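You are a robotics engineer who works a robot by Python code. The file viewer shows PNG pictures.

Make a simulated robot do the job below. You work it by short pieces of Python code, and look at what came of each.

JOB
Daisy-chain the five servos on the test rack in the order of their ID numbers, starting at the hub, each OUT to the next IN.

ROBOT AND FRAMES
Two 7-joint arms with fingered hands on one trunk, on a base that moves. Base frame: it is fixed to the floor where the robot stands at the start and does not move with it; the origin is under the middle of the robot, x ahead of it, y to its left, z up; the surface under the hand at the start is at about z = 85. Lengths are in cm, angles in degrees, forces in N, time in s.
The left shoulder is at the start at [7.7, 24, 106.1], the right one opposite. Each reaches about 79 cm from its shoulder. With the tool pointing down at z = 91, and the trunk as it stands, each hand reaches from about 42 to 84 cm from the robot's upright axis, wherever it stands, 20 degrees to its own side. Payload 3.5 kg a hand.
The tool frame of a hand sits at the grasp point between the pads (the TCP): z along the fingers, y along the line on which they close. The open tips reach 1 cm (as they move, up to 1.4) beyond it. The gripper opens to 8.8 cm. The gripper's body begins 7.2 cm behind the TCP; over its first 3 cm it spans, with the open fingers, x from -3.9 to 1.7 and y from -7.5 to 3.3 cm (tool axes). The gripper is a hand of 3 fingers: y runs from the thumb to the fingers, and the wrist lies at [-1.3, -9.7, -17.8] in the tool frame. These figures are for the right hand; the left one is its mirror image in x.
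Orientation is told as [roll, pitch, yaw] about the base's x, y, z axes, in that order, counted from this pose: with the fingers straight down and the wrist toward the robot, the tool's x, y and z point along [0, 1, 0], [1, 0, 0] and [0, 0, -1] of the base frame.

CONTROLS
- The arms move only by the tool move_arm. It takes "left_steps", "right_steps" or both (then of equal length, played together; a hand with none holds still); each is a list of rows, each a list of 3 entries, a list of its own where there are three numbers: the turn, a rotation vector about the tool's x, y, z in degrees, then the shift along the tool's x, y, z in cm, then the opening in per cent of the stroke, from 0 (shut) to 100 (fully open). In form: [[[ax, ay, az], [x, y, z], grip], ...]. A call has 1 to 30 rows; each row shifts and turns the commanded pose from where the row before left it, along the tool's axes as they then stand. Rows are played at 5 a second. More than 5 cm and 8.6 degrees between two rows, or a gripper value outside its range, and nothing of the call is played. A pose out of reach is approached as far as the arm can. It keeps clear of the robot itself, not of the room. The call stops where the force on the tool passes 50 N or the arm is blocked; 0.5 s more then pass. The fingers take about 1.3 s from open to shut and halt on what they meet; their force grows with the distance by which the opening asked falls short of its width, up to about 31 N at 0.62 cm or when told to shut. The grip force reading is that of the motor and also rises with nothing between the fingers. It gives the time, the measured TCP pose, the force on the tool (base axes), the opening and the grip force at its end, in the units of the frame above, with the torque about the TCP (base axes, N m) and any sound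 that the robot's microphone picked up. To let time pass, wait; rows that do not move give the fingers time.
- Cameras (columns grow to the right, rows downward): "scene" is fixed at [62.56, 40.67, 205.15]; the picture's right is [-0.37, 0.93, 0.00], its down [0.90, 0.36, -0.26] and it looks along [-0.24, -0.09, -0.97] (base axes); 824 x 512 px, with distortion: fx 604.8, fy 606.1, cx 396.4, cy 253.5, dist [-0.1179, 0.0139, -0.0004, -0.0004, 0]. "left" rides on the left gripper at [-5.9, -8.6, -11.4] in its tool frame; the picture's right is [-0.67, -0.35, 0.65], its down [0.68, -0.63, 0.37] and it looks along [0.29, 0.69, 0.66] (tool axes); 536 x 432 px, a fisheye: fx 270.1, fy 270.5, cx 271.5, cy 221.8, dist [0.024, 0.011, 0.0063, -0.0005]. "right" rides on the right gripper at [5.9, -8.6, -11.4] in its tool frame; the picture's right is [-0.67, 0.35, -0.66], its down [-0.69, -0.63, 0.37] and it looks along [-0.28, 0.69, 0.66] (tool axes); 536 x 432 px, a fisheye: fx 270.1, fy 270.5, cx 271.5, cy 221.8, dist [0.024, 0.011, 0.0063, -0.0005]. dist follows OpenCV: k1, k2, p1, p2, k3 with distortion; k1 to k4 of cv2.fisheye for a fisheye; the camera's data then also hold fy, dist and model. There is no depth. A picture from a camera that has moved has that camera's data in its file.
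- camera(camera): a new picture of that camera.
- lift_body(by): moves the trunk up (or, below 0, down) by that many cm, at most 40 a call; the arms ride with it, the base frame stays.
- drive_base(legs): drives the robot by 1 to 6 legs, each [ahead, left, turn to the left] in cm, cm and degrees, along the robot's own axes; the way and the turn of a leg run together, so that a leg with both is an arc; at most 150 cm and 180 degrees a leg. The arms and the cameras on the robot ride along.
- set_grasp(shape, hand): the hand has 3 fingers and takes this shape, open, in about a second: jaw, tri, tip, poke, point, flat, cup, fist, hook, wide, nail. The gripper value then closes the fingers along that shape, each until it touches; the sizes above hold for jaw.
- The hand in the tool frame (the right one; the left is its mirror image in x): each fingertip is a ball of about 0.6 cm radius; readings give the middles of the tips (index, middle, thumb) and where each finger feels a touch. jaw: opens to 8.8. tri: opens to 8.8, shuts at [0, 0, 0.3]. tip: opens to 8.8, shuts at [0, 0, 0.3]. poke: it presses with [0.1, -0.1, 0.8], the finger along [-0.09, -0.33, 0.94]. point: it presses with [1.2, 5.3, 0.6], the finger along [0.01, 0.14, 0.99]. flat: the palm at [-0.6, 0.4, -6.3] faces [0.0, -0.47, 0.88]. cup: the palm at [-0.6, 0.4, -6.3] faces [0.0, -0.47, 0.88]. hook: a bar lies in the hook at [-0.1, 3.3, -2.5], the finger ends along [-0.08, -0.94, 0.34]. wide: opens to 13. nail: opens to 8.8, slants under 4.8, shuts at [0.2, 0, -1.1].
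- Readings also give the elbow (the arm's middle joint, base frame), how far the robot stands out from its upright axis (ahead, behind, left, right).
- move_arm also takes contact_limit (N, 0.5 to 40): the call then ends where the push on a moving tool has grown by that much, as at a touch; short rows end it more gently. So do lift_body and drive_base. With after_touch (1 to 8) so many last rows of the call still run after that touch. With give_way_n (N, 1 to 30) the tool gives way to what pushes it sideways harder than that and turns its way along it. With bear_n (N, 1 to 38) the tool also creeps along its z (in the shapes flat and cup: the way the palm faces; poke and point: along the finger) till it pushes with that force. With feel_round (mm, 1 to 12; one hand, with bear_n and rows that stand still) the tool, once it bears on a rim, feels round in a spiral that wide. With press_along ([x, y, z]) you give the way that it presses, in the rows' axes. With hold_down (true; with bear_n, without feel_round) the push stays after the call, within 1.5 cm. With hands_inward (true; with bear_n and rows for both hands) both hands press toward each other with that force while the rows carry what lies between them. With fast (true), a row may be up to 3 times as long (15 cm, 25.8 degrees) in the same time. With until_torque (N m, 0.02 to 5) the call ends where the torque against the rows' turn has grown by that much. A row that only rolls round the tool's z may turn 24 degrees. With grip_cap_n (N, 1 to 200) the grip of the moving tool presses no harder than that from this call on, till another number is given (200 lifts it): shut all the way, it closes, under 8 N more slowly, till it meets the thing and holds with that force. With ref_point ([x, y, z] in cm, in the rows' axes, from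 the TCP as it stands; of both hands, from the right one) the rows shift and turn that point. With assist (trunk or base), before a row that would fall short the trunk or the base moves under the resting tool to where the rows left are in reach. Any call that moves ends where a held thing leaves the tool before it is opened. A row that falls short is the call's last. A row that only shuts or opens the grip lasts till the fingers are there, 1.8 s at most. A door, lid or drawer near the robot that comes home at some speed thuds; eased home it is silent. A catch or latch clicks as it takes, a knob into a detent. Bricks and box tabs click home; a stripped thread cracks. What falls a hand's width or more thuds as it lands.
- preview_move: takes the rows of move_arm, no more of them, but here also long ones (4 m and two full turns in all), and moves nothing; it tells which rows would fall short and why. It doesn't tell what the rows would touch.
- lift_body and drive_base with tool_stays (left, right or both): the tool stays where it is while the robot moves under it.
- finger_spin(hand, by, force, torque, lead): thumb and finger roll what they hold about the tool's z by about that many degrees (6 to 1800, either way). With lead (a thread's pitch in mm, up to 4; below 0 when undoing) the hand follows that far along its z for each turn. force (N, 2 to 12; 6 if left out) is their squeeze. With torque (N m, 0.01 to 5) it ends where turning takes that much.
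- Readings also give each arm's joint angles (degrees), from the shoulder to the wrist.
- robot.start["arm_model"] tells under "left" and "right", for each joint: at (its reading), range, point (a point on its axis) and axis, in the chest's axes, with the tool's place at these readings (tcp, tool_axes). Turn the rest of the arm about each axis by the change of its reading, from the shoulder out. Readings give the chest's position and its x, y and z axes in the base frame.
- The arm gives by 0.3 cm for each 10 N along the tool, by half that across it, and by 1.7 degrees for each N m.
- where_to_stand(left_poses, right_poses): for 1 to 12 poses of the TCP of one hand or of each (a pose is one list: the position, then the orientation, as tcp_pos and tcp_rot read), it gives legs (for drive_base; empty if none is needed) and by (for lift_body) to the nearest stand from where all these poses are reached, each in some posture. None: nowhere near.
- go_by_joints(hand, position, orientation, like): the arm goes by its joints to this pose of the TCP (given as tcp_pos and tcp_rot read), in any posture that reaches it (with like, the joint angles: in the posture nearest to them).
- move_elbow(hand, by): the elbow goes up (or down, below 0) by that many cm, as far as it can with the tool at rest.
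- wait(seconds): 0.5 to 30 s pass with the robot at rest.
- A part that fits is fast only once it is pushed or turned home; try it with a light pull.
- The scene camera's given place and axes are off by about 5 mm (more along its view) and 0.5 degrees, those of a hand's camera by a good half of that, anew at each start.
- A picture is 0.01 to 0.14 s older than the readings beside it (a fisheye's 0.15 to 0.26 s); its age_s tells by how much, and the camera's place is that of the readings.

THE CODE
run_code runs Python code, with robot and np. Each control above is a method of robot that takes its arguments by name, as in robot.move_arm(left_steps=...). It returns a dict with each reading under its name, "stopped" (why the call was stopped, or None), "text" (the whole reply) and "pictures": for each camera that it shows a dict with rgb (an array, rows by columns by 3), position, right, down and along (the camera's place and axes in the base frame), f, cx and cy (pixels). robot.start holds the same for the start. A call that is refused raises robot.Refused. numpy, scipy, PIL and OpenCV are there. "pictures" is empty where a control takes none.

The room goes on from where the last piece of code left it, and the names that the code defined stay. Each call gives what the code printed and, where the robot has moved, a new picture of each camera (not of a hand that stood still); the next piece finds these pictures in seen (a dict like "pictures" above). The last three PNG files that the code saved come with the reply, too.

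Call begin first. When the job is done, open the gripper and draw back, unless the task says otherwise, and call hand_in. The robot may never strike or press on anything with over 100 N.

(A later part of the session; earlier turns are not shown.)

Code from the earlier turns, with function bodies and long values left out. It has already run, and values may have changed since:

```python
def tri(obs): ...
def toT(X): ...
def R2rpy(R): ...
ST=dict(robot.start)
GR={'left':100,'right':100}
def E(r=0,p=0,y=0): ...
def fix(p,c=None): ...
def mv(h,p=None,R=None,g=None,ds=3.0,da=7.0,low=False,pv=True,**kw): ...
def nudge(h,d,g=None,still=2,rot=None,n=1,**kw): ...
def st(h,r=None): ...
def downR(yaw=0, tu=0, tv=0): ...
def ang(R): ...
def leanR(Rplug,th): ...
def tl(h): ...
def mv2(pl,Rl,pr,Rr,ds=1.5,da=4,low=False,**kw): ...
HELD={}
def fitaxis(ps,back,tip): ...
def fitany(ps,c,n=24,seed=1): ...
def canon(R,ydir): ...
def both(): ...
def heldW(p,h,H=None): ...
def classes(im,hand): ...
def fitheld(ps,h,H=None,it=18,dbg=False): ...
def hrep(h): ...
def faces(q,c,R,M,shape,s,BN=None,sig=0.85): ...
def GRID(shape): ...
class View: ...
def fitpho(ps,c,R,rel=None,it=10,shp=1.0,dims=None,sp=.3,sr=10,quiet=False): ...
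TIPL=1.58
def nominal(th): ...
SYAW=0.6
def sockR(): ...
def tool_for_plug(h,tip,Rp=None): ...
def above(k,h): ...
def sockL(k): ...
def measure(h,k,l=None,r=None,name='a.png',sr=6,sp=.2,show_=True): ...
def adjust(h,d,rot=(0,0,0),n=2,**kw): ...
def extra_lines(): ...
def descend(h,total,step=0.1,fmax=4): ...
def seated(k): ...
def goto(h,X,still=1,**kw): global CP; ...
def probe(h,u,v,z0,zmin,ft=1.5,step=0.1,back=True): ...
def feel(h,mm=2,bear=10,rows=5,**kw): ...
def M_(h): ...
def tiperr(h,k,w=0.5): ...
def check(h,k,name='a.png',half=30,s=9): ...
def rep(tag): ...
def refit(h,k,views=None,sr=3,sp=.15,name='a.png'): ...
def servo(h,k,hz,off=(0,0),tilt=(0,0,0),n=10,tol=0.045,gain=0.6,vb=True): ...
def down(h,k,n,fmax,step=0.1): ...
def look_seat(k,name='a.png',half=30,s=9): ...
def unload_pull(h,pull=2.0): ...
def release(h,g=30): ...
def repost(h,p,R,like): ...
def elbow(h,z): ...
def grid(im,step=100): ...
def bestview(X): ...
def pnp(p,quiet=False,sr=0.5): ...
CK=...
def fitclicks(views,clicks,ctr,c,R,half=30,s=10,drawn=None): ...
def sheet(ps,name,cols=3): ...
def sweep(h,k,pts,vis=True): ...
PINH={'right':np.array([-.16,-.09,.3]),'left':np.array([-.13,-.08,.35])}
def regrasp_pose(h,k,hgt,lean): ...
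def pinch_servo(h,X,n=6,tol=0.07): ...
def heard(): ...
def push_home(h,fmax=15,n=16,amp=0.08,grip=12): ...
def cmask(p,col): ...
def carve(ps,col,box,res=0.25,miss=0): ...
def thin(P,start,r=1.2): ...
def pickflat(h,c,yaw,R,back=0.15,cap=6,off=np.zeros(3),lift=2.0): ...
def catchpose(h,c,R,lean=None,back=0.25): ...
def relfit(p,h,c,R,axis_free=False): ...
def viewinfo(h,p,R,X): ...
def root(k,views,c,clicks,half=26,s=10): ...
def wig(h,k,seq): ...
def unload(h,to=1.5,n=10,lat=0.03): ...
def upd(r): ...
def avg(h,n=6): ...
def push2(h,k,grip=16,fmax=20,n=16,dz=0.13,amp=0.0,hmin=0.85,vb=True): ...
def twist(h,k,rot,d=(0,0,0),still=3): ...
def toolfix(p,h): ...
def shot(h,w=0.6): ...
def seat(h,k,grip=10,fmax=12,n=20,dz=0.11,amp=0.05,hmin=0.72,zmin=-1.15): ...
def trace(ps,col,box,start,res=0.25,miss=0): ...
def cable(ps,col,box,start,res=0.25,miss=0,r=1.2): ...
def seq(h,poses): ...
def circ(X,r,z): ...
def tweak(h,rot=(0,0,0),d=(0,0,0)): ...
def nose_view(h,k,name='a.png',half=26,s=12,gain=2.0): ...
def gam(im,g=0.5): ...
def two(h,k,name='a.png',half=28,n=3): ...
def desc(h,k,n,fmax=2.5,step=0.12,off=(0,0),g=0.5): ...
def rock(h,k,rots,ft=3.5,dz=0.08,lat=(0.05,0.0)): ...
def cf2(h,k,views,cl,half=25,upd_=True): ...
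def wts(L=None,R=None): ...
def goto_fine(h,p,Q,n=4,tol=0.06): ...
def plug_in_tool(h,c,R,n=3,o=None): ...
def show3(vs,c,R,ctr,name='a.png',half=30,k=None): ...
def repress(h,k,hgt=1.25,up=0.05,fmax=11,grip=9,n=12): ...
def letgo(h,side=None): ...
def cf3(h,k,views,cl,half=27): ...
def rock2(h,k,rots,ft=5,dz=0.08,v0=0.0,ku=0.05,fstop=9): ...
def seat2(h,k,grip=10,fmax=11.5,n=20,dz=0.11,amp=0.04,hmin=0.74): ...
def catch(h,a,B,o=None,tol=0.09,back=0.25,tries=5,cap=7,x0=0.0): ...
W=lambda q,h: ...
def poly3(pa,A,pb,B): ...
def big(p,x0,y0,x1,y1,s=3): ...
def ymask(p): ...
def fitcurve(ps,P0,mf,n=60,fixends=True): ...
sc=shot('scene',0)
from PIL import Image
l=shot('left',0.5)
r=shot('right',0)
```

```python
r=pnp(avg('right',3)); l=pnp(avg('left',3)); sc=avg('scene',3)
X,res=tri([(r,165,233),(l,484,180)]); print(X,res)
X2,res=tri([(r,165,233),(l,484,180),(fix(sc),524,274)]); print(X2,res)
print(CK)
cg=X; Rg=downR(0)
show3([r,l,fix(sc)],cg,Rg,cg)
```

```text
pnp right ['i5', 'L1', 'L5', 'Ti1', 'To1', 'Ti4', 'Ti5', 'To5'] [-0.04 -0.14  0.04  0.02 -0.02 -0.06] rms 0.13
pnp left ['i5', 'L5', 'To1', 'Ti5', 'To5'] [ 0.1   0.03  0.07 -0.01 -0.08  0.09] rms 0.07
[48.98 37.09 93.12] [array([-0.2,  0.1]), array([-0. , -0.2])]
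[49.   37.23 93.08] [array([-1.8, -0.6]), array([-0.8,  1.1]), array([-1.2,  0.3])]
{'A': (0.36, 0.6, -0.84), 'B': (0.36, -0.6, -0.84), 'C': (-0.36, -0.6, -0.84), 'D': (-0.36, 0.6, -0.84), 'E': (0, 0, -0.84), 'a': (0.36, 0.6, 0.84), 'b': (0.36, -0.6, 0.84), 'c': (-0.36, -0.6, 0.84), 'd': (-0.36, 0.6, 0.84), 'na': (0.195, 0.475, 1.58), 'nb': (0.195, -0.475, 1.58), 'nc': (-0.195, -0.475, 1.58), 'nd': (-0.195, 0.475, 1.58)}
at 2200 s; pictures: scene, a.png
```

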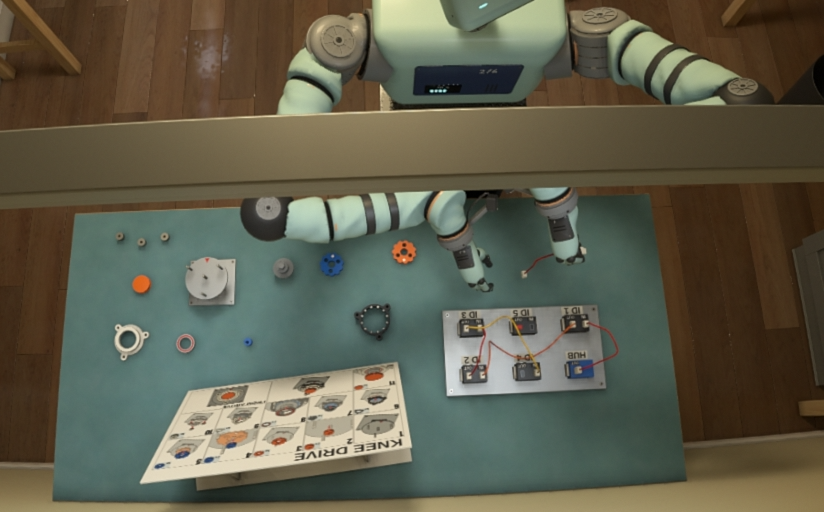

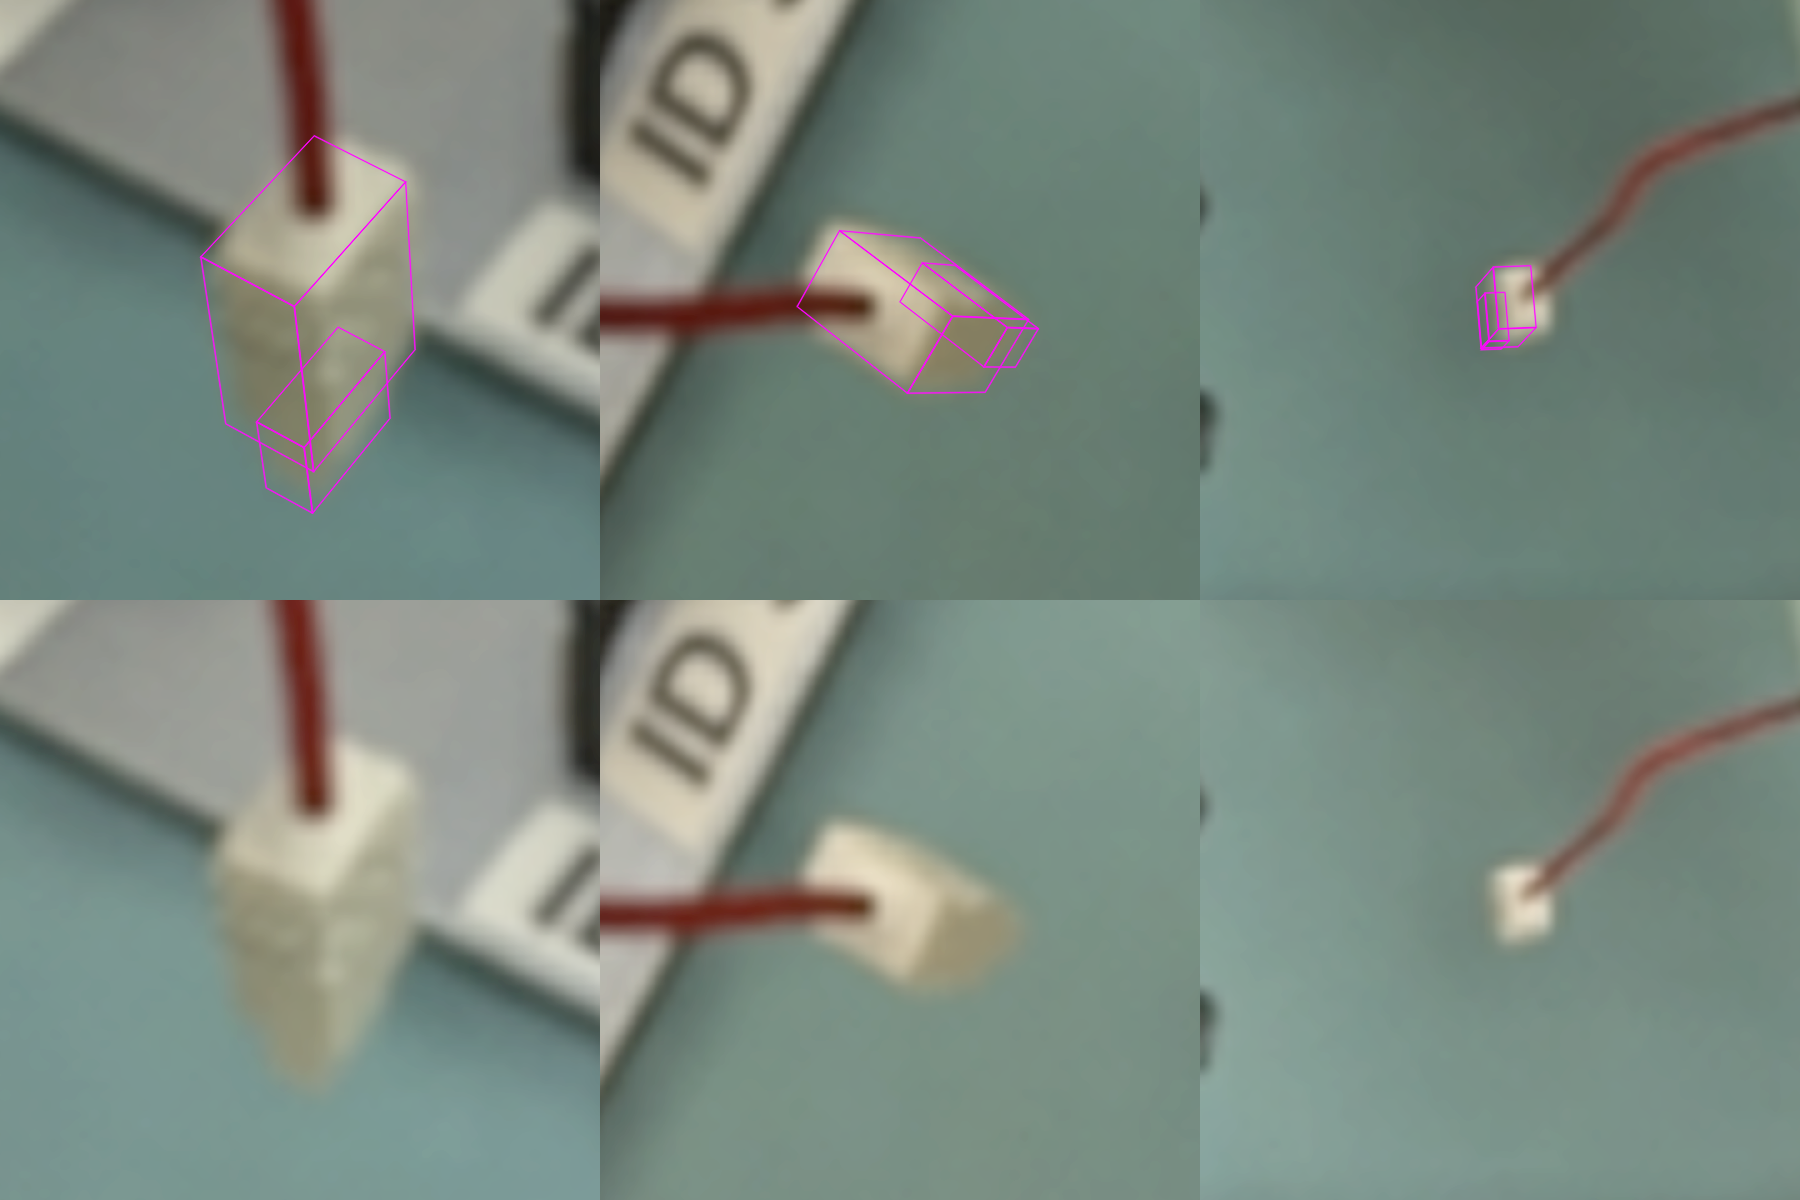

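```python
c0,R0=fitclicks([r,l],[{'A':(335,132),'B':(212,262),'C':(322,300),'D':(418,172),'E':(314,205)},{'D':(835,218),'A':(800,285),'B':(910,385),'C':(945,300),'E':(868,305)}] if False else [{'A':(335,132),'B':(212,262),'C':(322,300),'D':(418,172),'E':(314,205)},{'D':(235,218),'A':(200,285),'B':(310,385),'C':(345,300),'E':(268,305)}],cg,cg,Rg)
print(c0,ang(R0))
c,R=fitpho([r,l],c0,R0,shp=.3,sp=.2,sr=8,it=14); print(c,ang(R))
show3([r,l,fix(sc)],c,R,cg)
```

```text
click res [-0.5  0.1  0.5 -0.4 -1.4 -0.2  0.2 -0.2  0.5  0.9 -0.1 -0.1 -0.4  0.8 -0.2 -0.5  0.4  0.4  0.3 -0.7]
[49.06 36.89 93.18] [-7.38 -1.92 -0.27]
shifts [ 0.   0.  -0.   0.1] 
[49.08 37.07 93.12] [3.61 0.49 2.9 ]
at 2200 s; pictures: a.png
```

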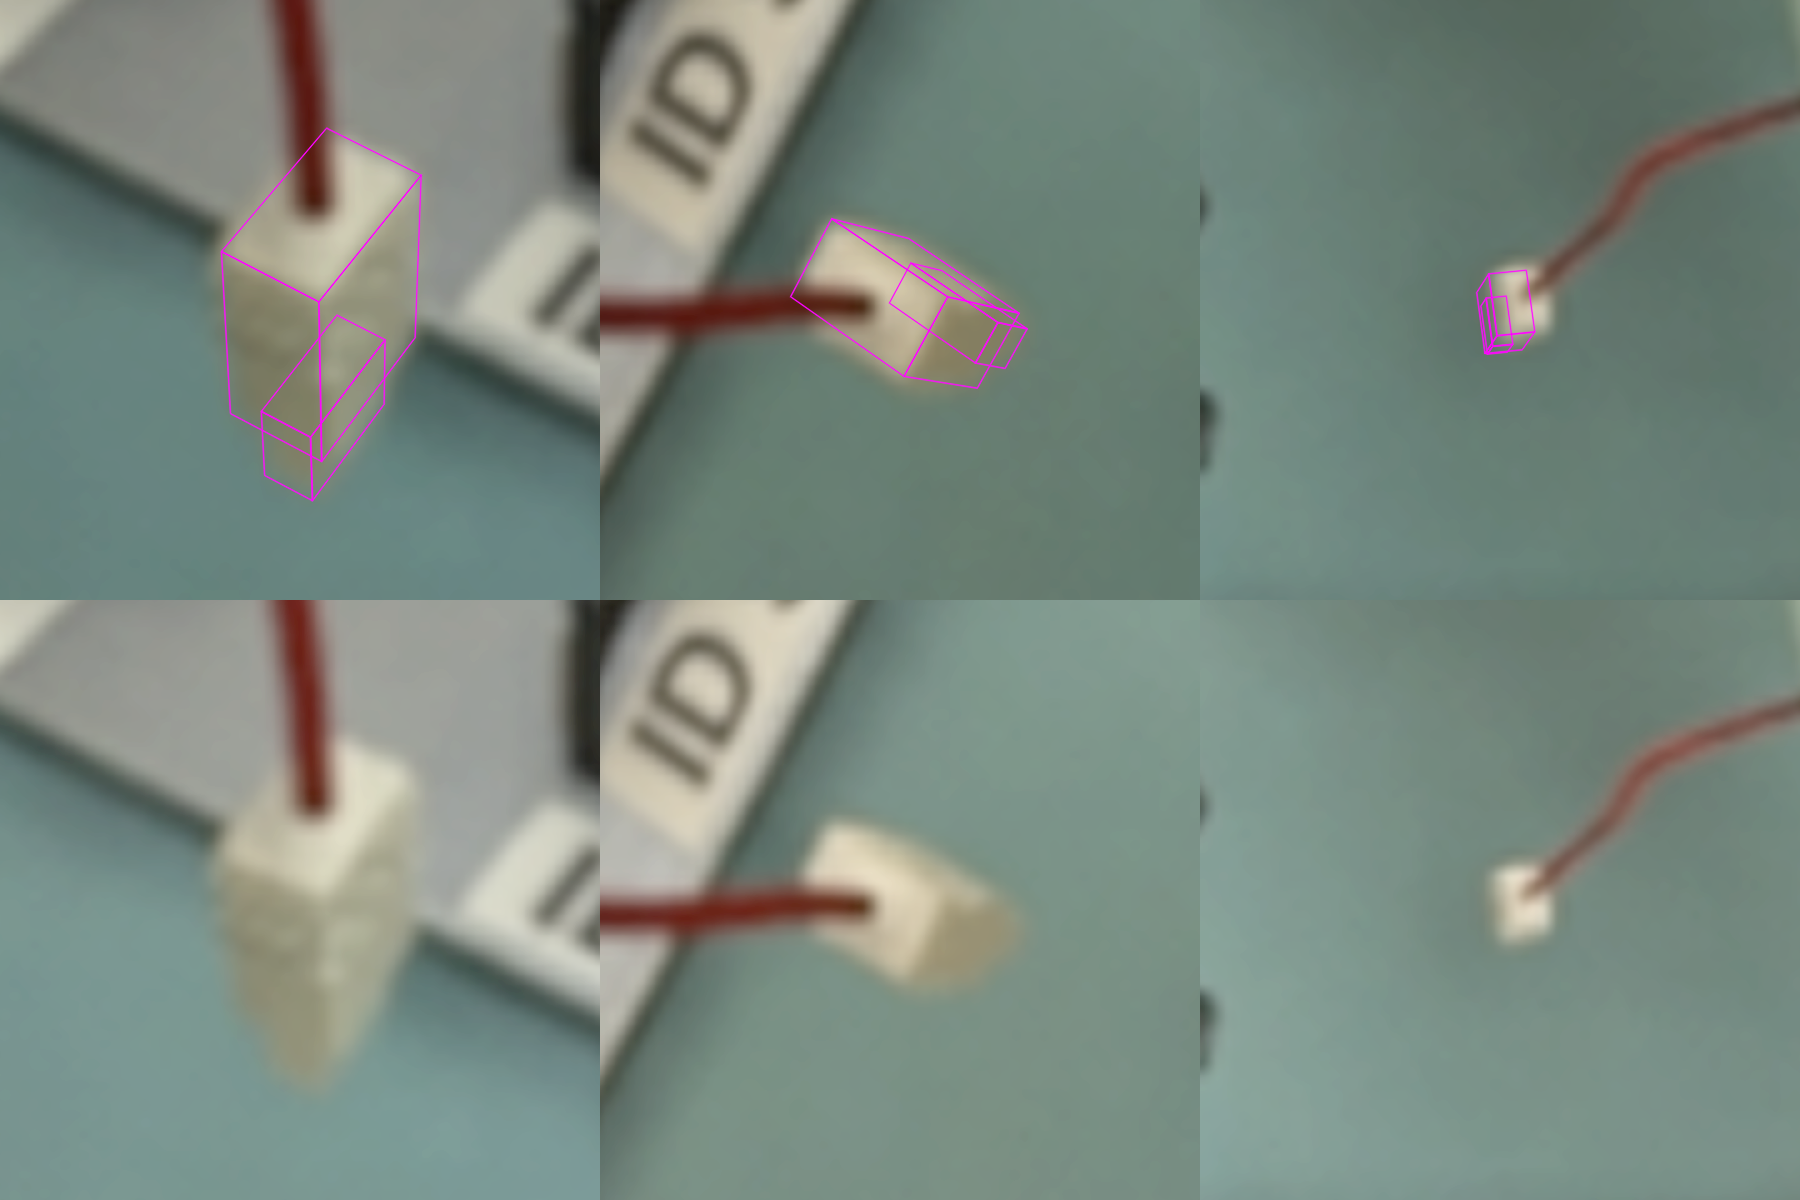

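```python
p_,Q_=catchpose('right',c,R,lean=23,back=0.3); print(p_,R2rpy(Q_),R[:,0])
pre=p_-2.5*R[:,0]
mv('right',pre,Q_,ds=1.2); upd(robot.wait(seconds=1.5)); st('right')
r2=pnp(avg('right',3)); l2=pnp(avg('left',3),True)
c,R=fitpho([r,r2,l2],c,R,shp=.3,sp=.2,sr=6,it=14); print(c,ang(R))
show3([r,r2,l2],c,R,c)
```

```text
[49.18 37.02 93.75] [26.61  0.49  2.9 ] [-0.05  1.    0.06]
[49.33 34.75 93.7 ] [26.3  0.5  3.1] F [-0.12  0.08  0.11] open 3.03 g 0.1 tips [-0.01  1.96  0.28  0.   -2.12  0.19] ['left_touch: [[-0.03, 0.51, 0.32], -, [-0.09, -0.69, 0.26]]']
pnp right ['i5', 'L1', 'L4', 'Ti1', 'To1', 'Ti4', 'Ti5', 'To5'] [-0.   -0.01 -0.04 -0.    0.06 -0.04] rms 0.07
shifts [ 0.5 -0.  -0.1  0.1 -0.1  0.4] 
[49.14 37.16 93.  ] [ 2.95 -0.28  2.67]
at 2204 s; pictures: scene, right, a.png
```

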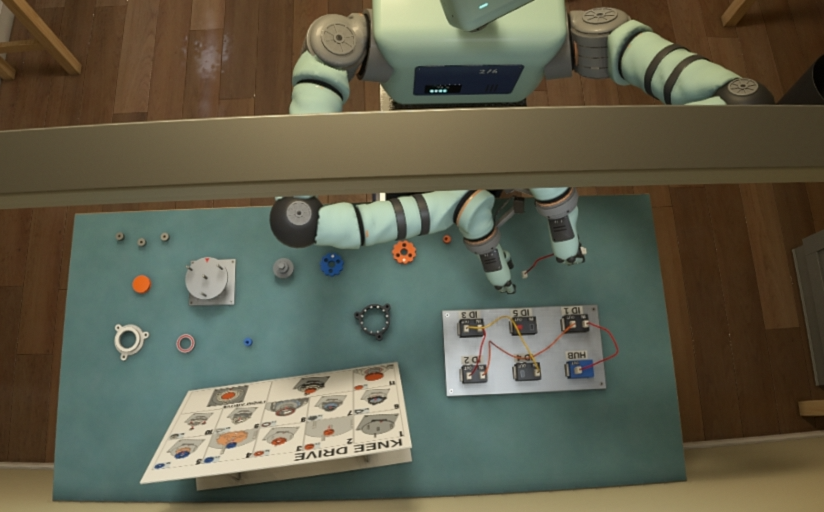

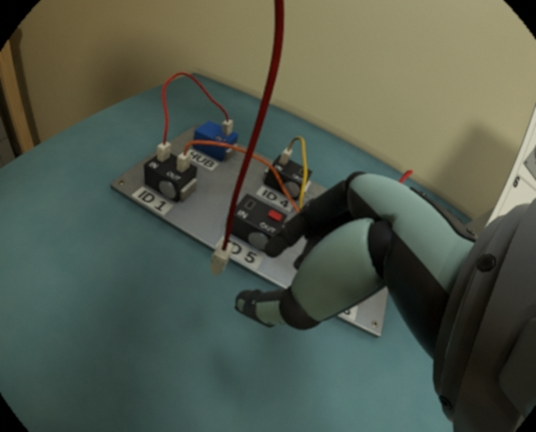

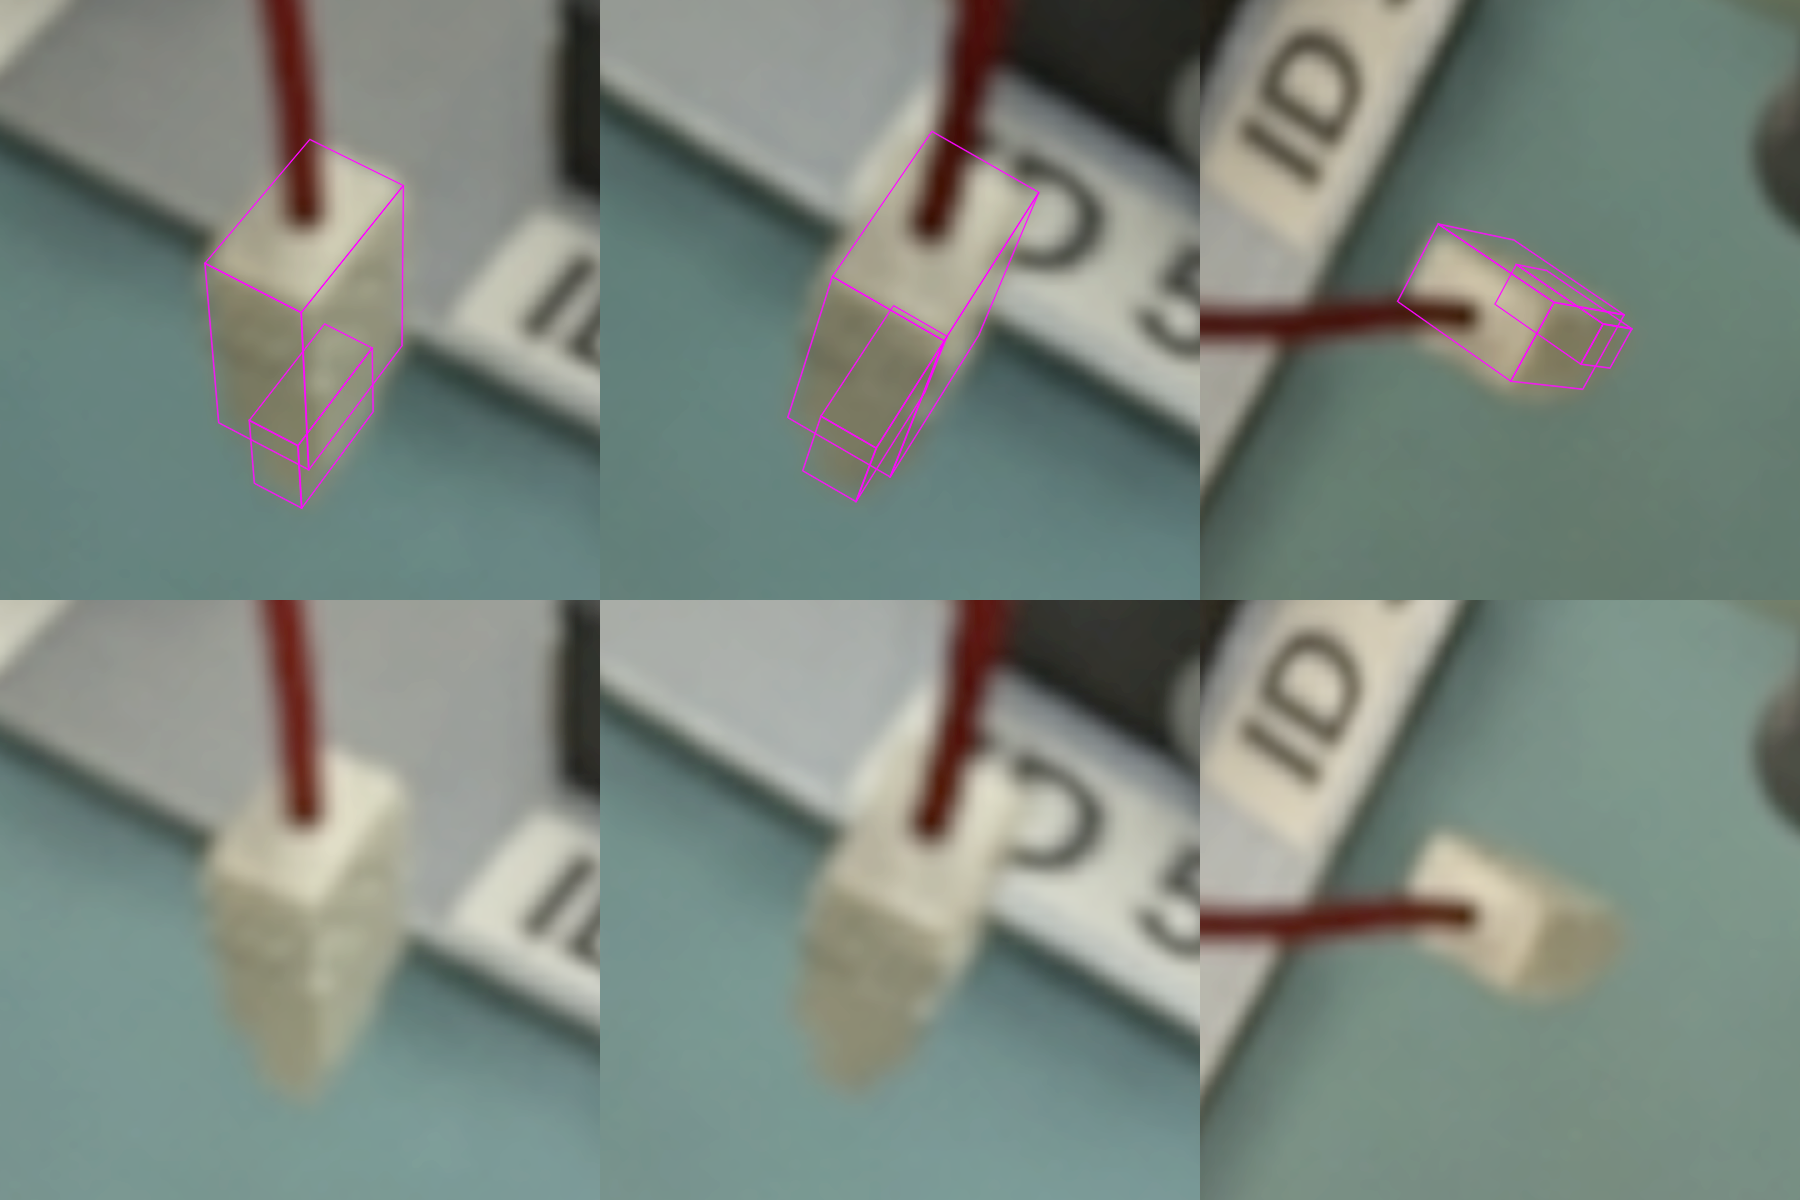

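```python
p_,Q_=catchpose('right',c,R,lean=23,back=0.3)
mv('right',p_-0.3*R[:,0],Q_,ds=.8); q=goto_fine('right',p_,Q_)
m,a,B,vs=plug_in_tool('right',c,R,n=2,o='left'); print(m,a,ang(B))
show3(vs,a,B,a)
```

```text
err [ 0.16 -0.46 -0.12]
err [ 0.01  0.07 -0.07]
err [ 0.02  0.02 -0.02]
pinch in plug [-0.15  0.1  -0.18] [ 2.25 -2.36  5.5 ]
pinch in plug [-0.17  0.11 -0.13] [ 3.15 -1.74  6.24]
[-0.16  0.1  -0.16] [49.02 37.33 93.16] [ 3.15 -1.74  6.24]
at 2210 s; pictures: scene, right, a.png
```

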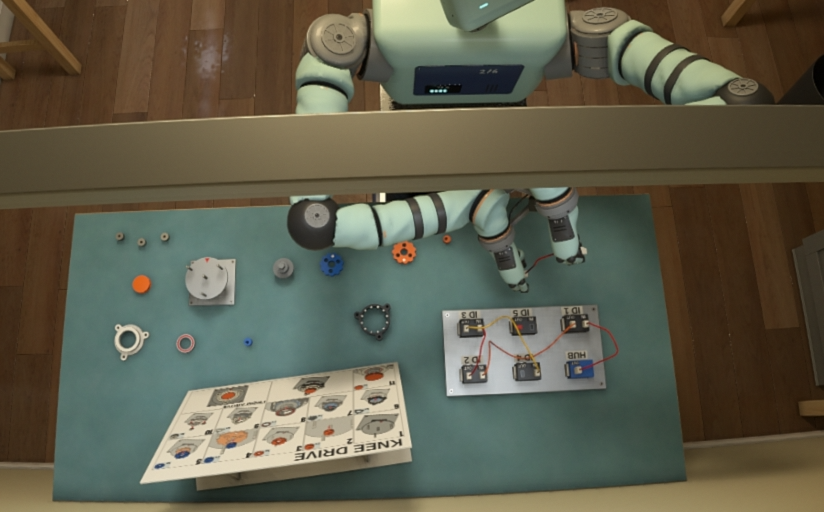

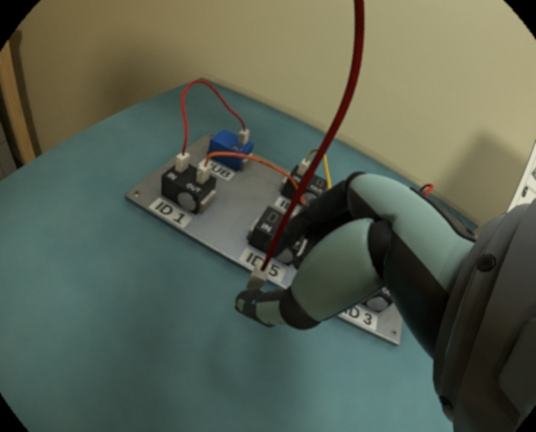

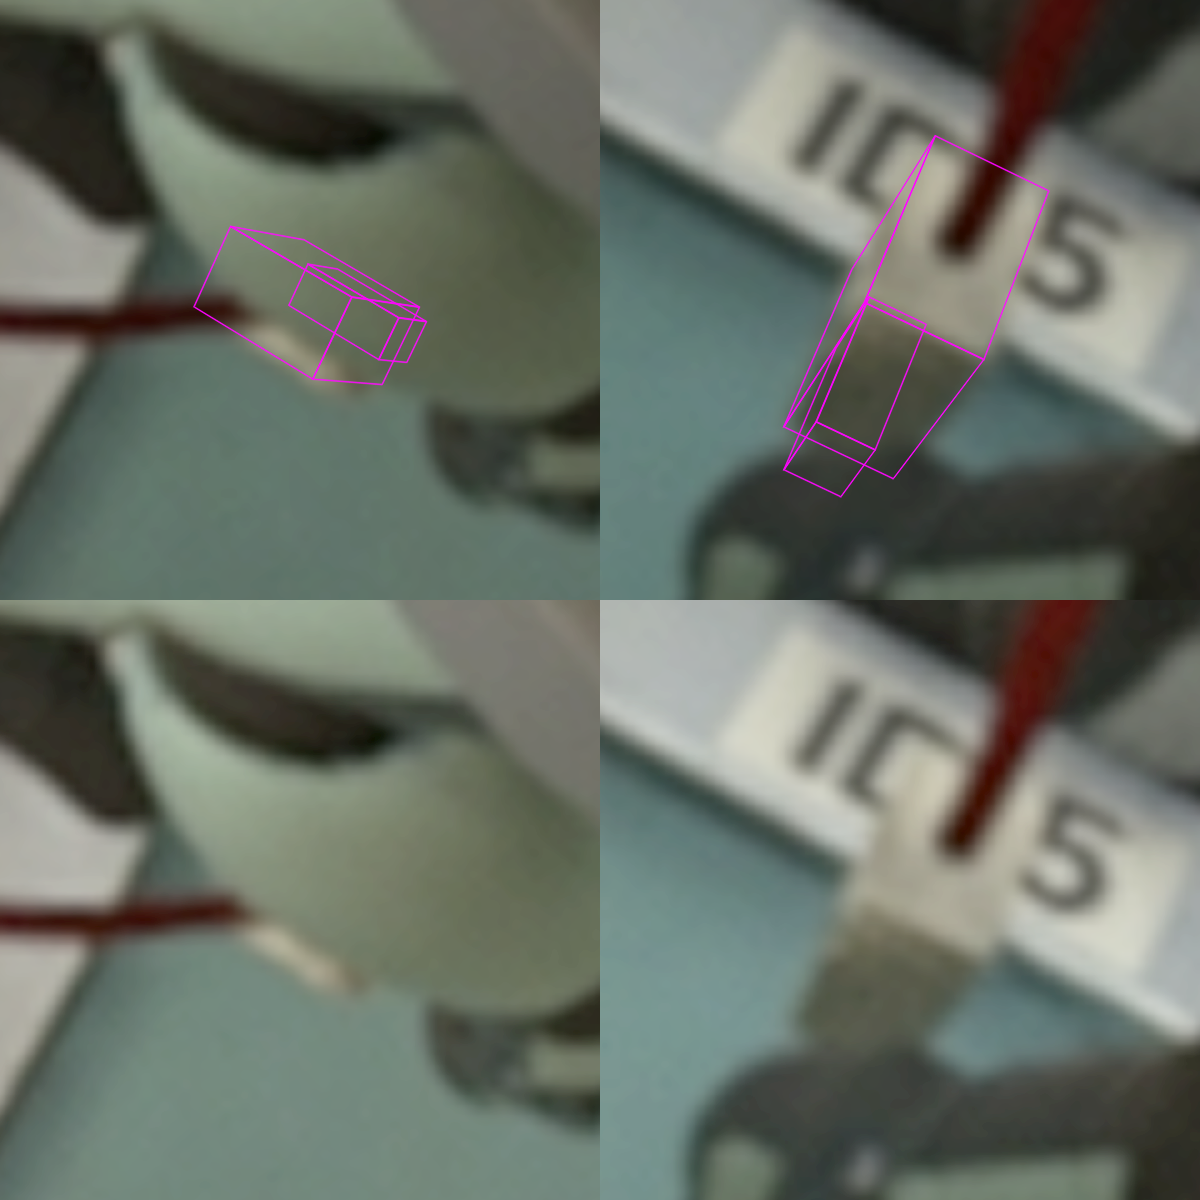

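```python
a0=np.array([49.1,37.32,93.05]); B0=downR(3.5,3,-0.5)
for i in range(3):
    q=pnp(avg('right',2),True); a,B=fitpho([q],a0,B0,shp=0.15,sp=.1,sr=3,it=10,quiet=True); t,Q=toolfix(q,'right'); m=B.T@(t+Q@PINH['right']-a); print(m,a,ang(B))
    d=np.array([0,0,-.3])-m
    if abs(d[0])<.05 and abs(d[2])<.1: break
    nudge('right',B@d*.9,still=3); a0=a0+[0,a[1]-a0[1],0]
show3([q],a,B,a)
```

```text
[-0.18  0.11 -0.19] [49.03 37.35 93.09] [ 2.47 -3.47  5.27]
[ 0.06 -0.06 -0.32] [49.09 37.32 93.05] [ 3.74 -0.56  4.58]
[ 0.02 -0.05 -0.36] [49.09 37.3  93.07] [ 2.77 -0.67  5.09]
at 2213 s; pictures: scene, a.png
```

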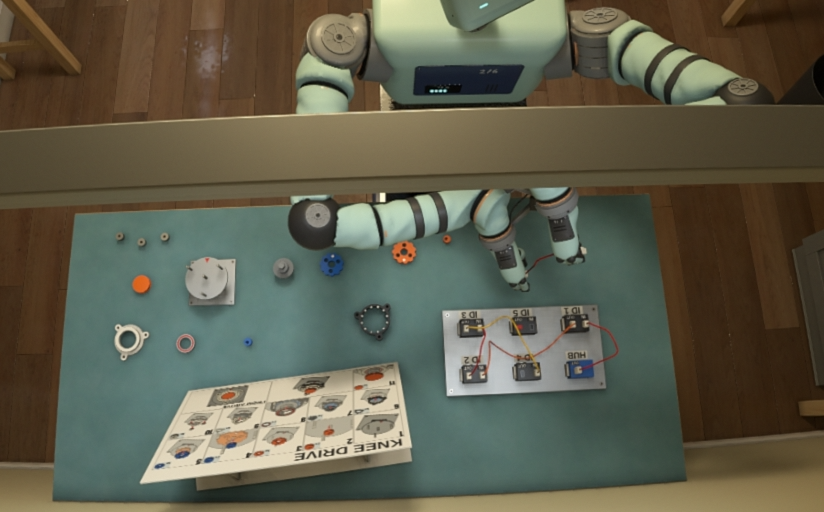

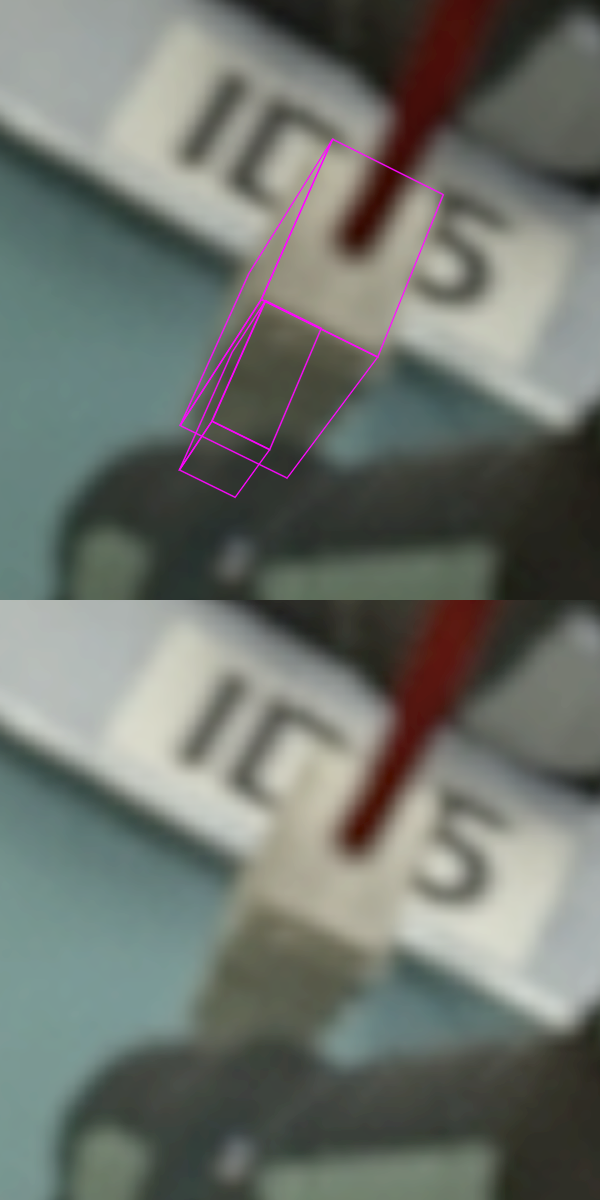

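```python
nudge('right',[0,0,0],g=0,still=6,grip_cap_n=7); st('right')
q=pnp(avg('right',3),True); t,Q=toolfix(q,'right')
a_,B_=fitpho([q],a,B,shp=0.15,sp=.1,sr=4,it=10,quiet=True); print(a_,ang(B_),B_.T@(t+Q@PINH['right']-a_))
HELD['right']=(Q.T@(a_-t),Q.T@B_)
show3([q],a_,B_,a_)
```

```text
[49.01 37.45 93.77] [26.  -0.4  2.7] F [0.   0.13 0.09] open 0.92 g 7.0 tips [-0.03  0.97  0.35 -0.04 -1.03  0.25] ['left_touch: [[-0.12, 0.51, 0.27], -, [-0.16, -0.7, 0.27]]', 'right_touch: [[-0.01, 0.6, 0.29], -, [-0.08, -0.62, 0.22]]']
[49.15 37.27 93.15] [6.06 4.84 4.57] [ 0.06 -0.13 -0.26]
at 2217 s; pictures: scene, right, a.png
```

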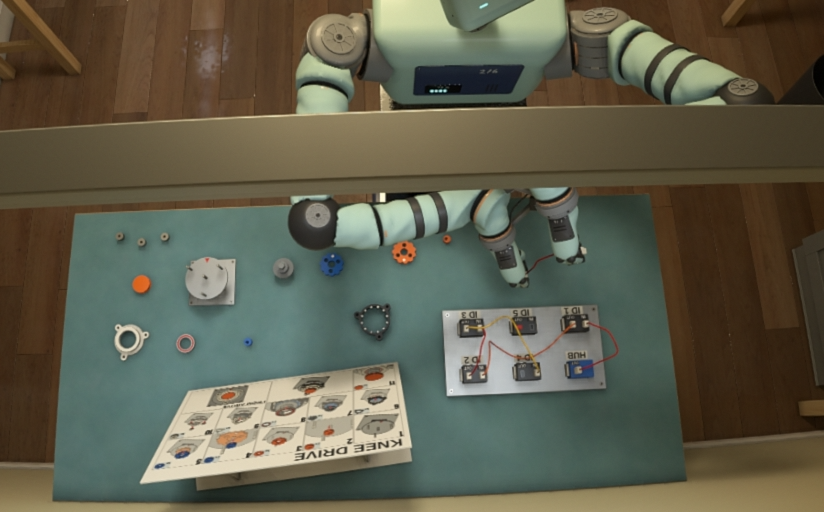

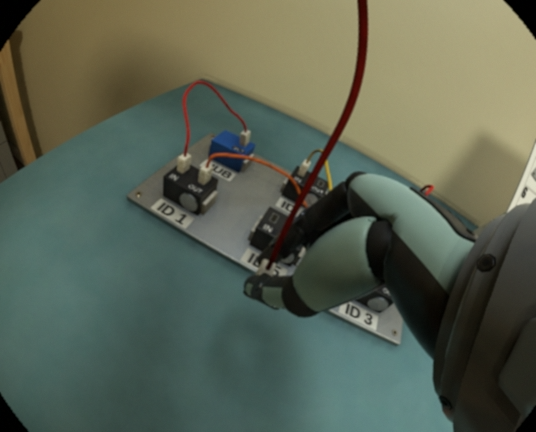

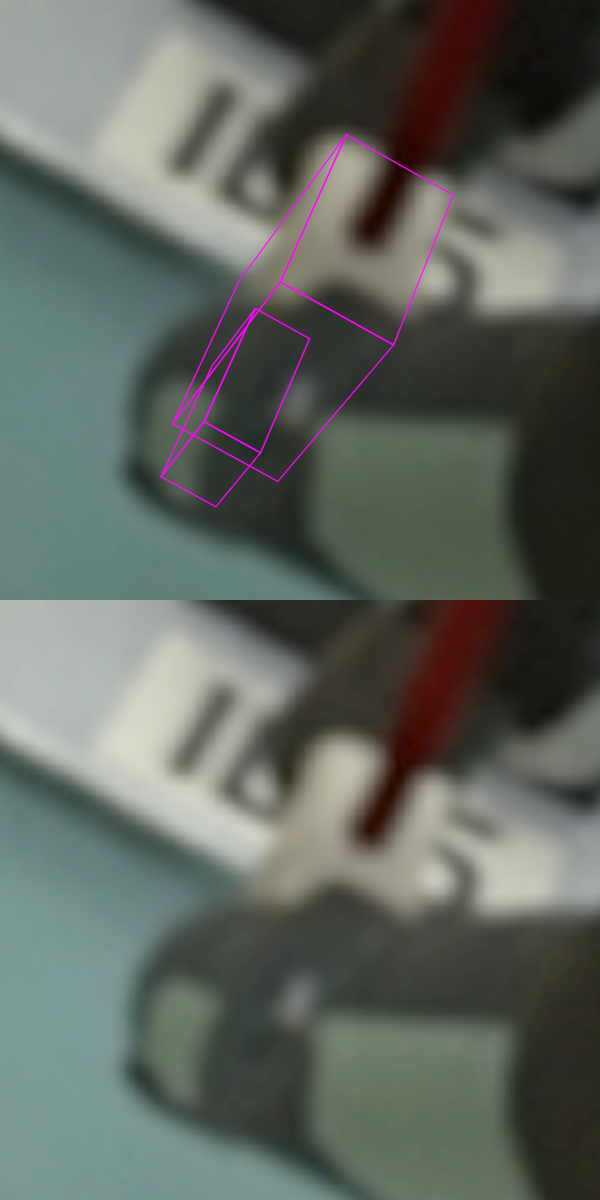

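```python
Rn=leanR(np.eye(3),-23)  # nominal plug axes in tool
hrep('right'); hrep('left')
HELD['right']=(PINH['right']+0.3*Rn[:,2]+np.array([0,0.05,0]),Rn); hrep('right')
mv2([49,46.5,106],E(5,0,0),[49,36.5,96],E(24,0,0))
mv2([49,48.5,100],E(-28,0,0),[49,36.5,99],E(23,0,0)); st('left'); st('right')
l=shot('left',0.5);r=shot('right',0)
Image.fromarray(np.hstack([l['rgb'],r['rgb']])).save('a.png')
```

```text
right c [-0.27  0.02  0.55] nose [-0.34 -0.09  0.93] wide [-0.01  1.    0.09] tip [-0.81 -0.12  2.02] tool rpy for plug down [20.2  -5.24 -1.4 ]
left c [ 0.18 -0.02  0.6 ] nose [0.47 0.01 0.88] wide [ 0.01  1.   -0.02] tip [0.91 0.   1.99] tool rpy for plug down [-27.87   0.76  -0.73]
right c [-0.24 -0.04  0.6 ] nose [-0.39  0.    0.92] wide [0. 1. 0.] tip [-0.85 -0.04  2.04] tool rpy for plug down [23.  0.  0.]
[48.87 48.62 99.8 ] [-28.   -0.2  -0.1] F [-0.07 -0.41  0.6 ] open 0.64 g 6.8 tips [-0.09  0.81  0.42 -0.02 -1.06  0.15] ['left_touch: [[-0.07, 0.49, 0.24], -, [-0.06, -0.65, 0.26]]', 'right_touch: [[0.06, 0.63, 0.28], -, [0.2, -0.56, 0.24]]']
[49.1  36.25 99.1 ] [23.   0.2  0. ] F [ 0.13  0.05 -0.2 ] open 0.92 g 7.1 tips [ 0.1   1.01  0.21  0.1  -1.03  0.22] ['left_touch: [[-0.07, 0.49, 0.24], -, [-0.06, -0.65, 0.26]]', 'right_touch: [[0.06, 0.63, 0.28], -, [0.2, -0.56, 0.24]]']
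at 2222 s; pictures: scene, right, left, a.png
```

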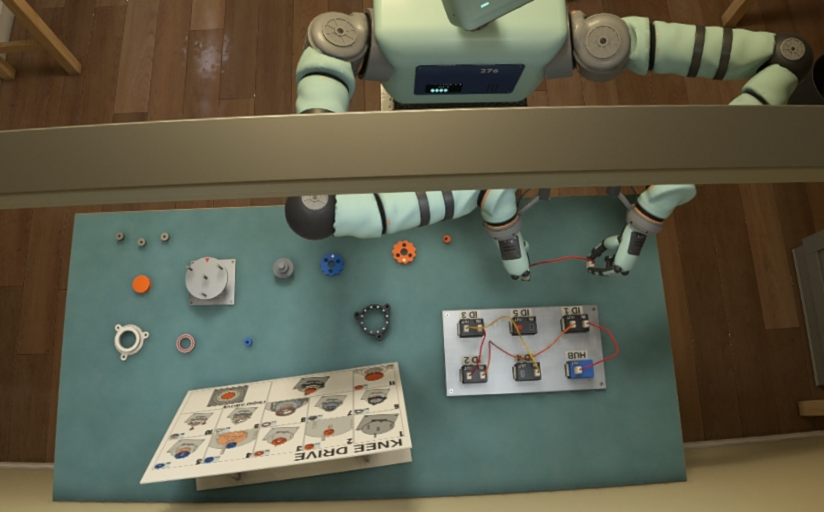

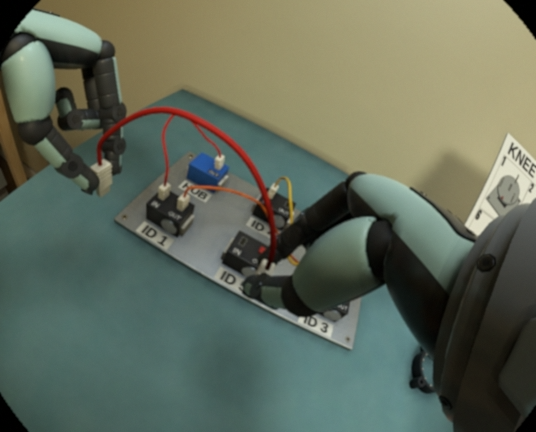

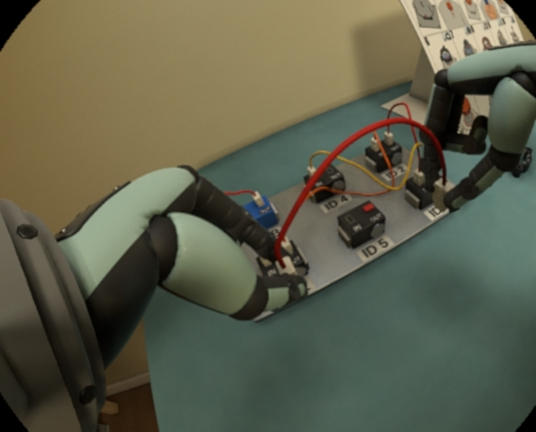

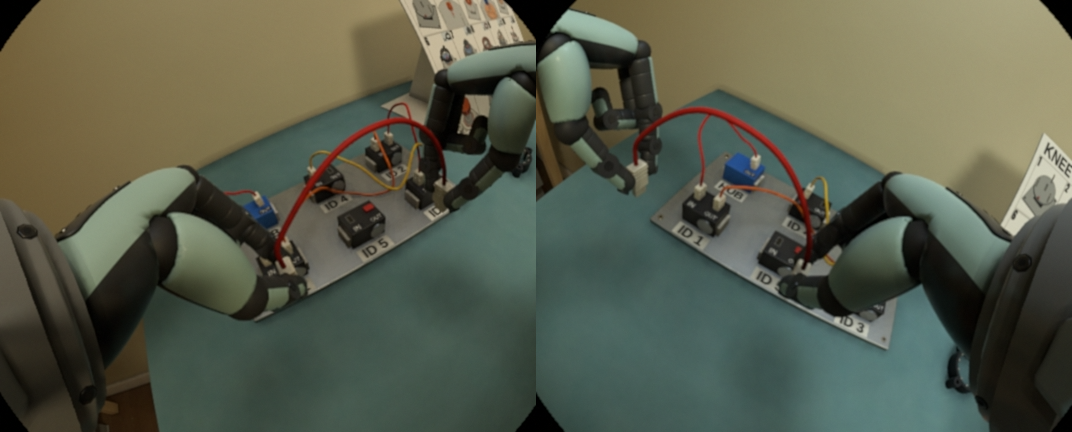

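```python
print(toT(ST['left_elbow']),toT(ST['right_elbow']),ST['left_joint angles'],ST['right_joint angles'])
k='o4'; Xs=above(k,0.5)
for p,e in [((69.3,45.5,96.5),(0,-38,-42)),((68.9,44.8,96),(0,-39,-8)),((68.9,45,96.5),(0,-39,-25))]:
    viewinfo('left',p,E(*e),Xs)
p_,Q_=tool_for_plug('right',above(k,2.5)); print(p_,R2rpy(Q_))
```

```text
[ 19.96  77.83 123.11] [ 43.95   0.1  119.33] [80.1, 102.2, -78.3, 137.5, 76.5, -38.6, 90.6] [101.2, 31.1, -80.5, 115.8, 76.6, -90.2, 148.5]
cam [ 55.1  50.3 100.2] dist 21.7 px [426. 238.] exit [-0.73  0.02  0.69]
cam [54.4 40.9 99.4] dist 17.4 px [460. 253.] exit [-0.63 -0.38  0.68]
cam [53.8 45.5 99.9] dist 19.7 px [444. 245.] exit [-0.71 -0.18  0.68]
[67.64 36.43 93.33] [23.   0.   0.6]
at 2222 s; pictures: none, as the robot has not moved
```

```python
mv2([58,47.5,101],E(-18,-14,-14),[58,36.4,100],E(23,0,0))
mv2([68.5,46.5,101],E(-3,-34,-38),[67.6,36.4,99.5],Q_)
st('left'); st('right'); print(toT(ST['left_elbow']),toT(ST['right_elbow']))
l=shot('left',0.5);r=shot('right',0)
Image.fromarray(np.hstack([l['rgb'],r['rgb']])).save('a.png')
```

```text
[ 68.67  46.69 101.08] [ -2.9 -33.9 -37.8] F [ 0.48 -0.65  0.6 ] open 0.64 g 7.1 tips [-0.09  0.81  0.42 -0.02 -1.06  0.15] ['left_touch: [[-0.02, 0.5, 0.37], -, [-0.17, -0.74, 0.34]]', 'right_touch: [[-0.05, 0.65, 0.28], -, [0.13, -0.61, 0.21]]']
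[67.62 36.53 99.38] [23.3  0.   0.6] F [ 0.38 -0.38 -0.7 ] open 0.92 g 6.9 tips [ 0.1   1.01  0.21  0.1  -1.03  0.22] ['left_touch: [[-0.02, 0.5, 0.37], -, [-0.17, -0.74, 0.34]]', 'right_touch: [[-0.05, 0.65, 0.28], -, [0.13, -0.61, 0.21]]']
[ 32.87  71.77 123.34] [ 43.76   2.64 116.71]
at 2228 s; pictures: scene, right, left, a.png
```

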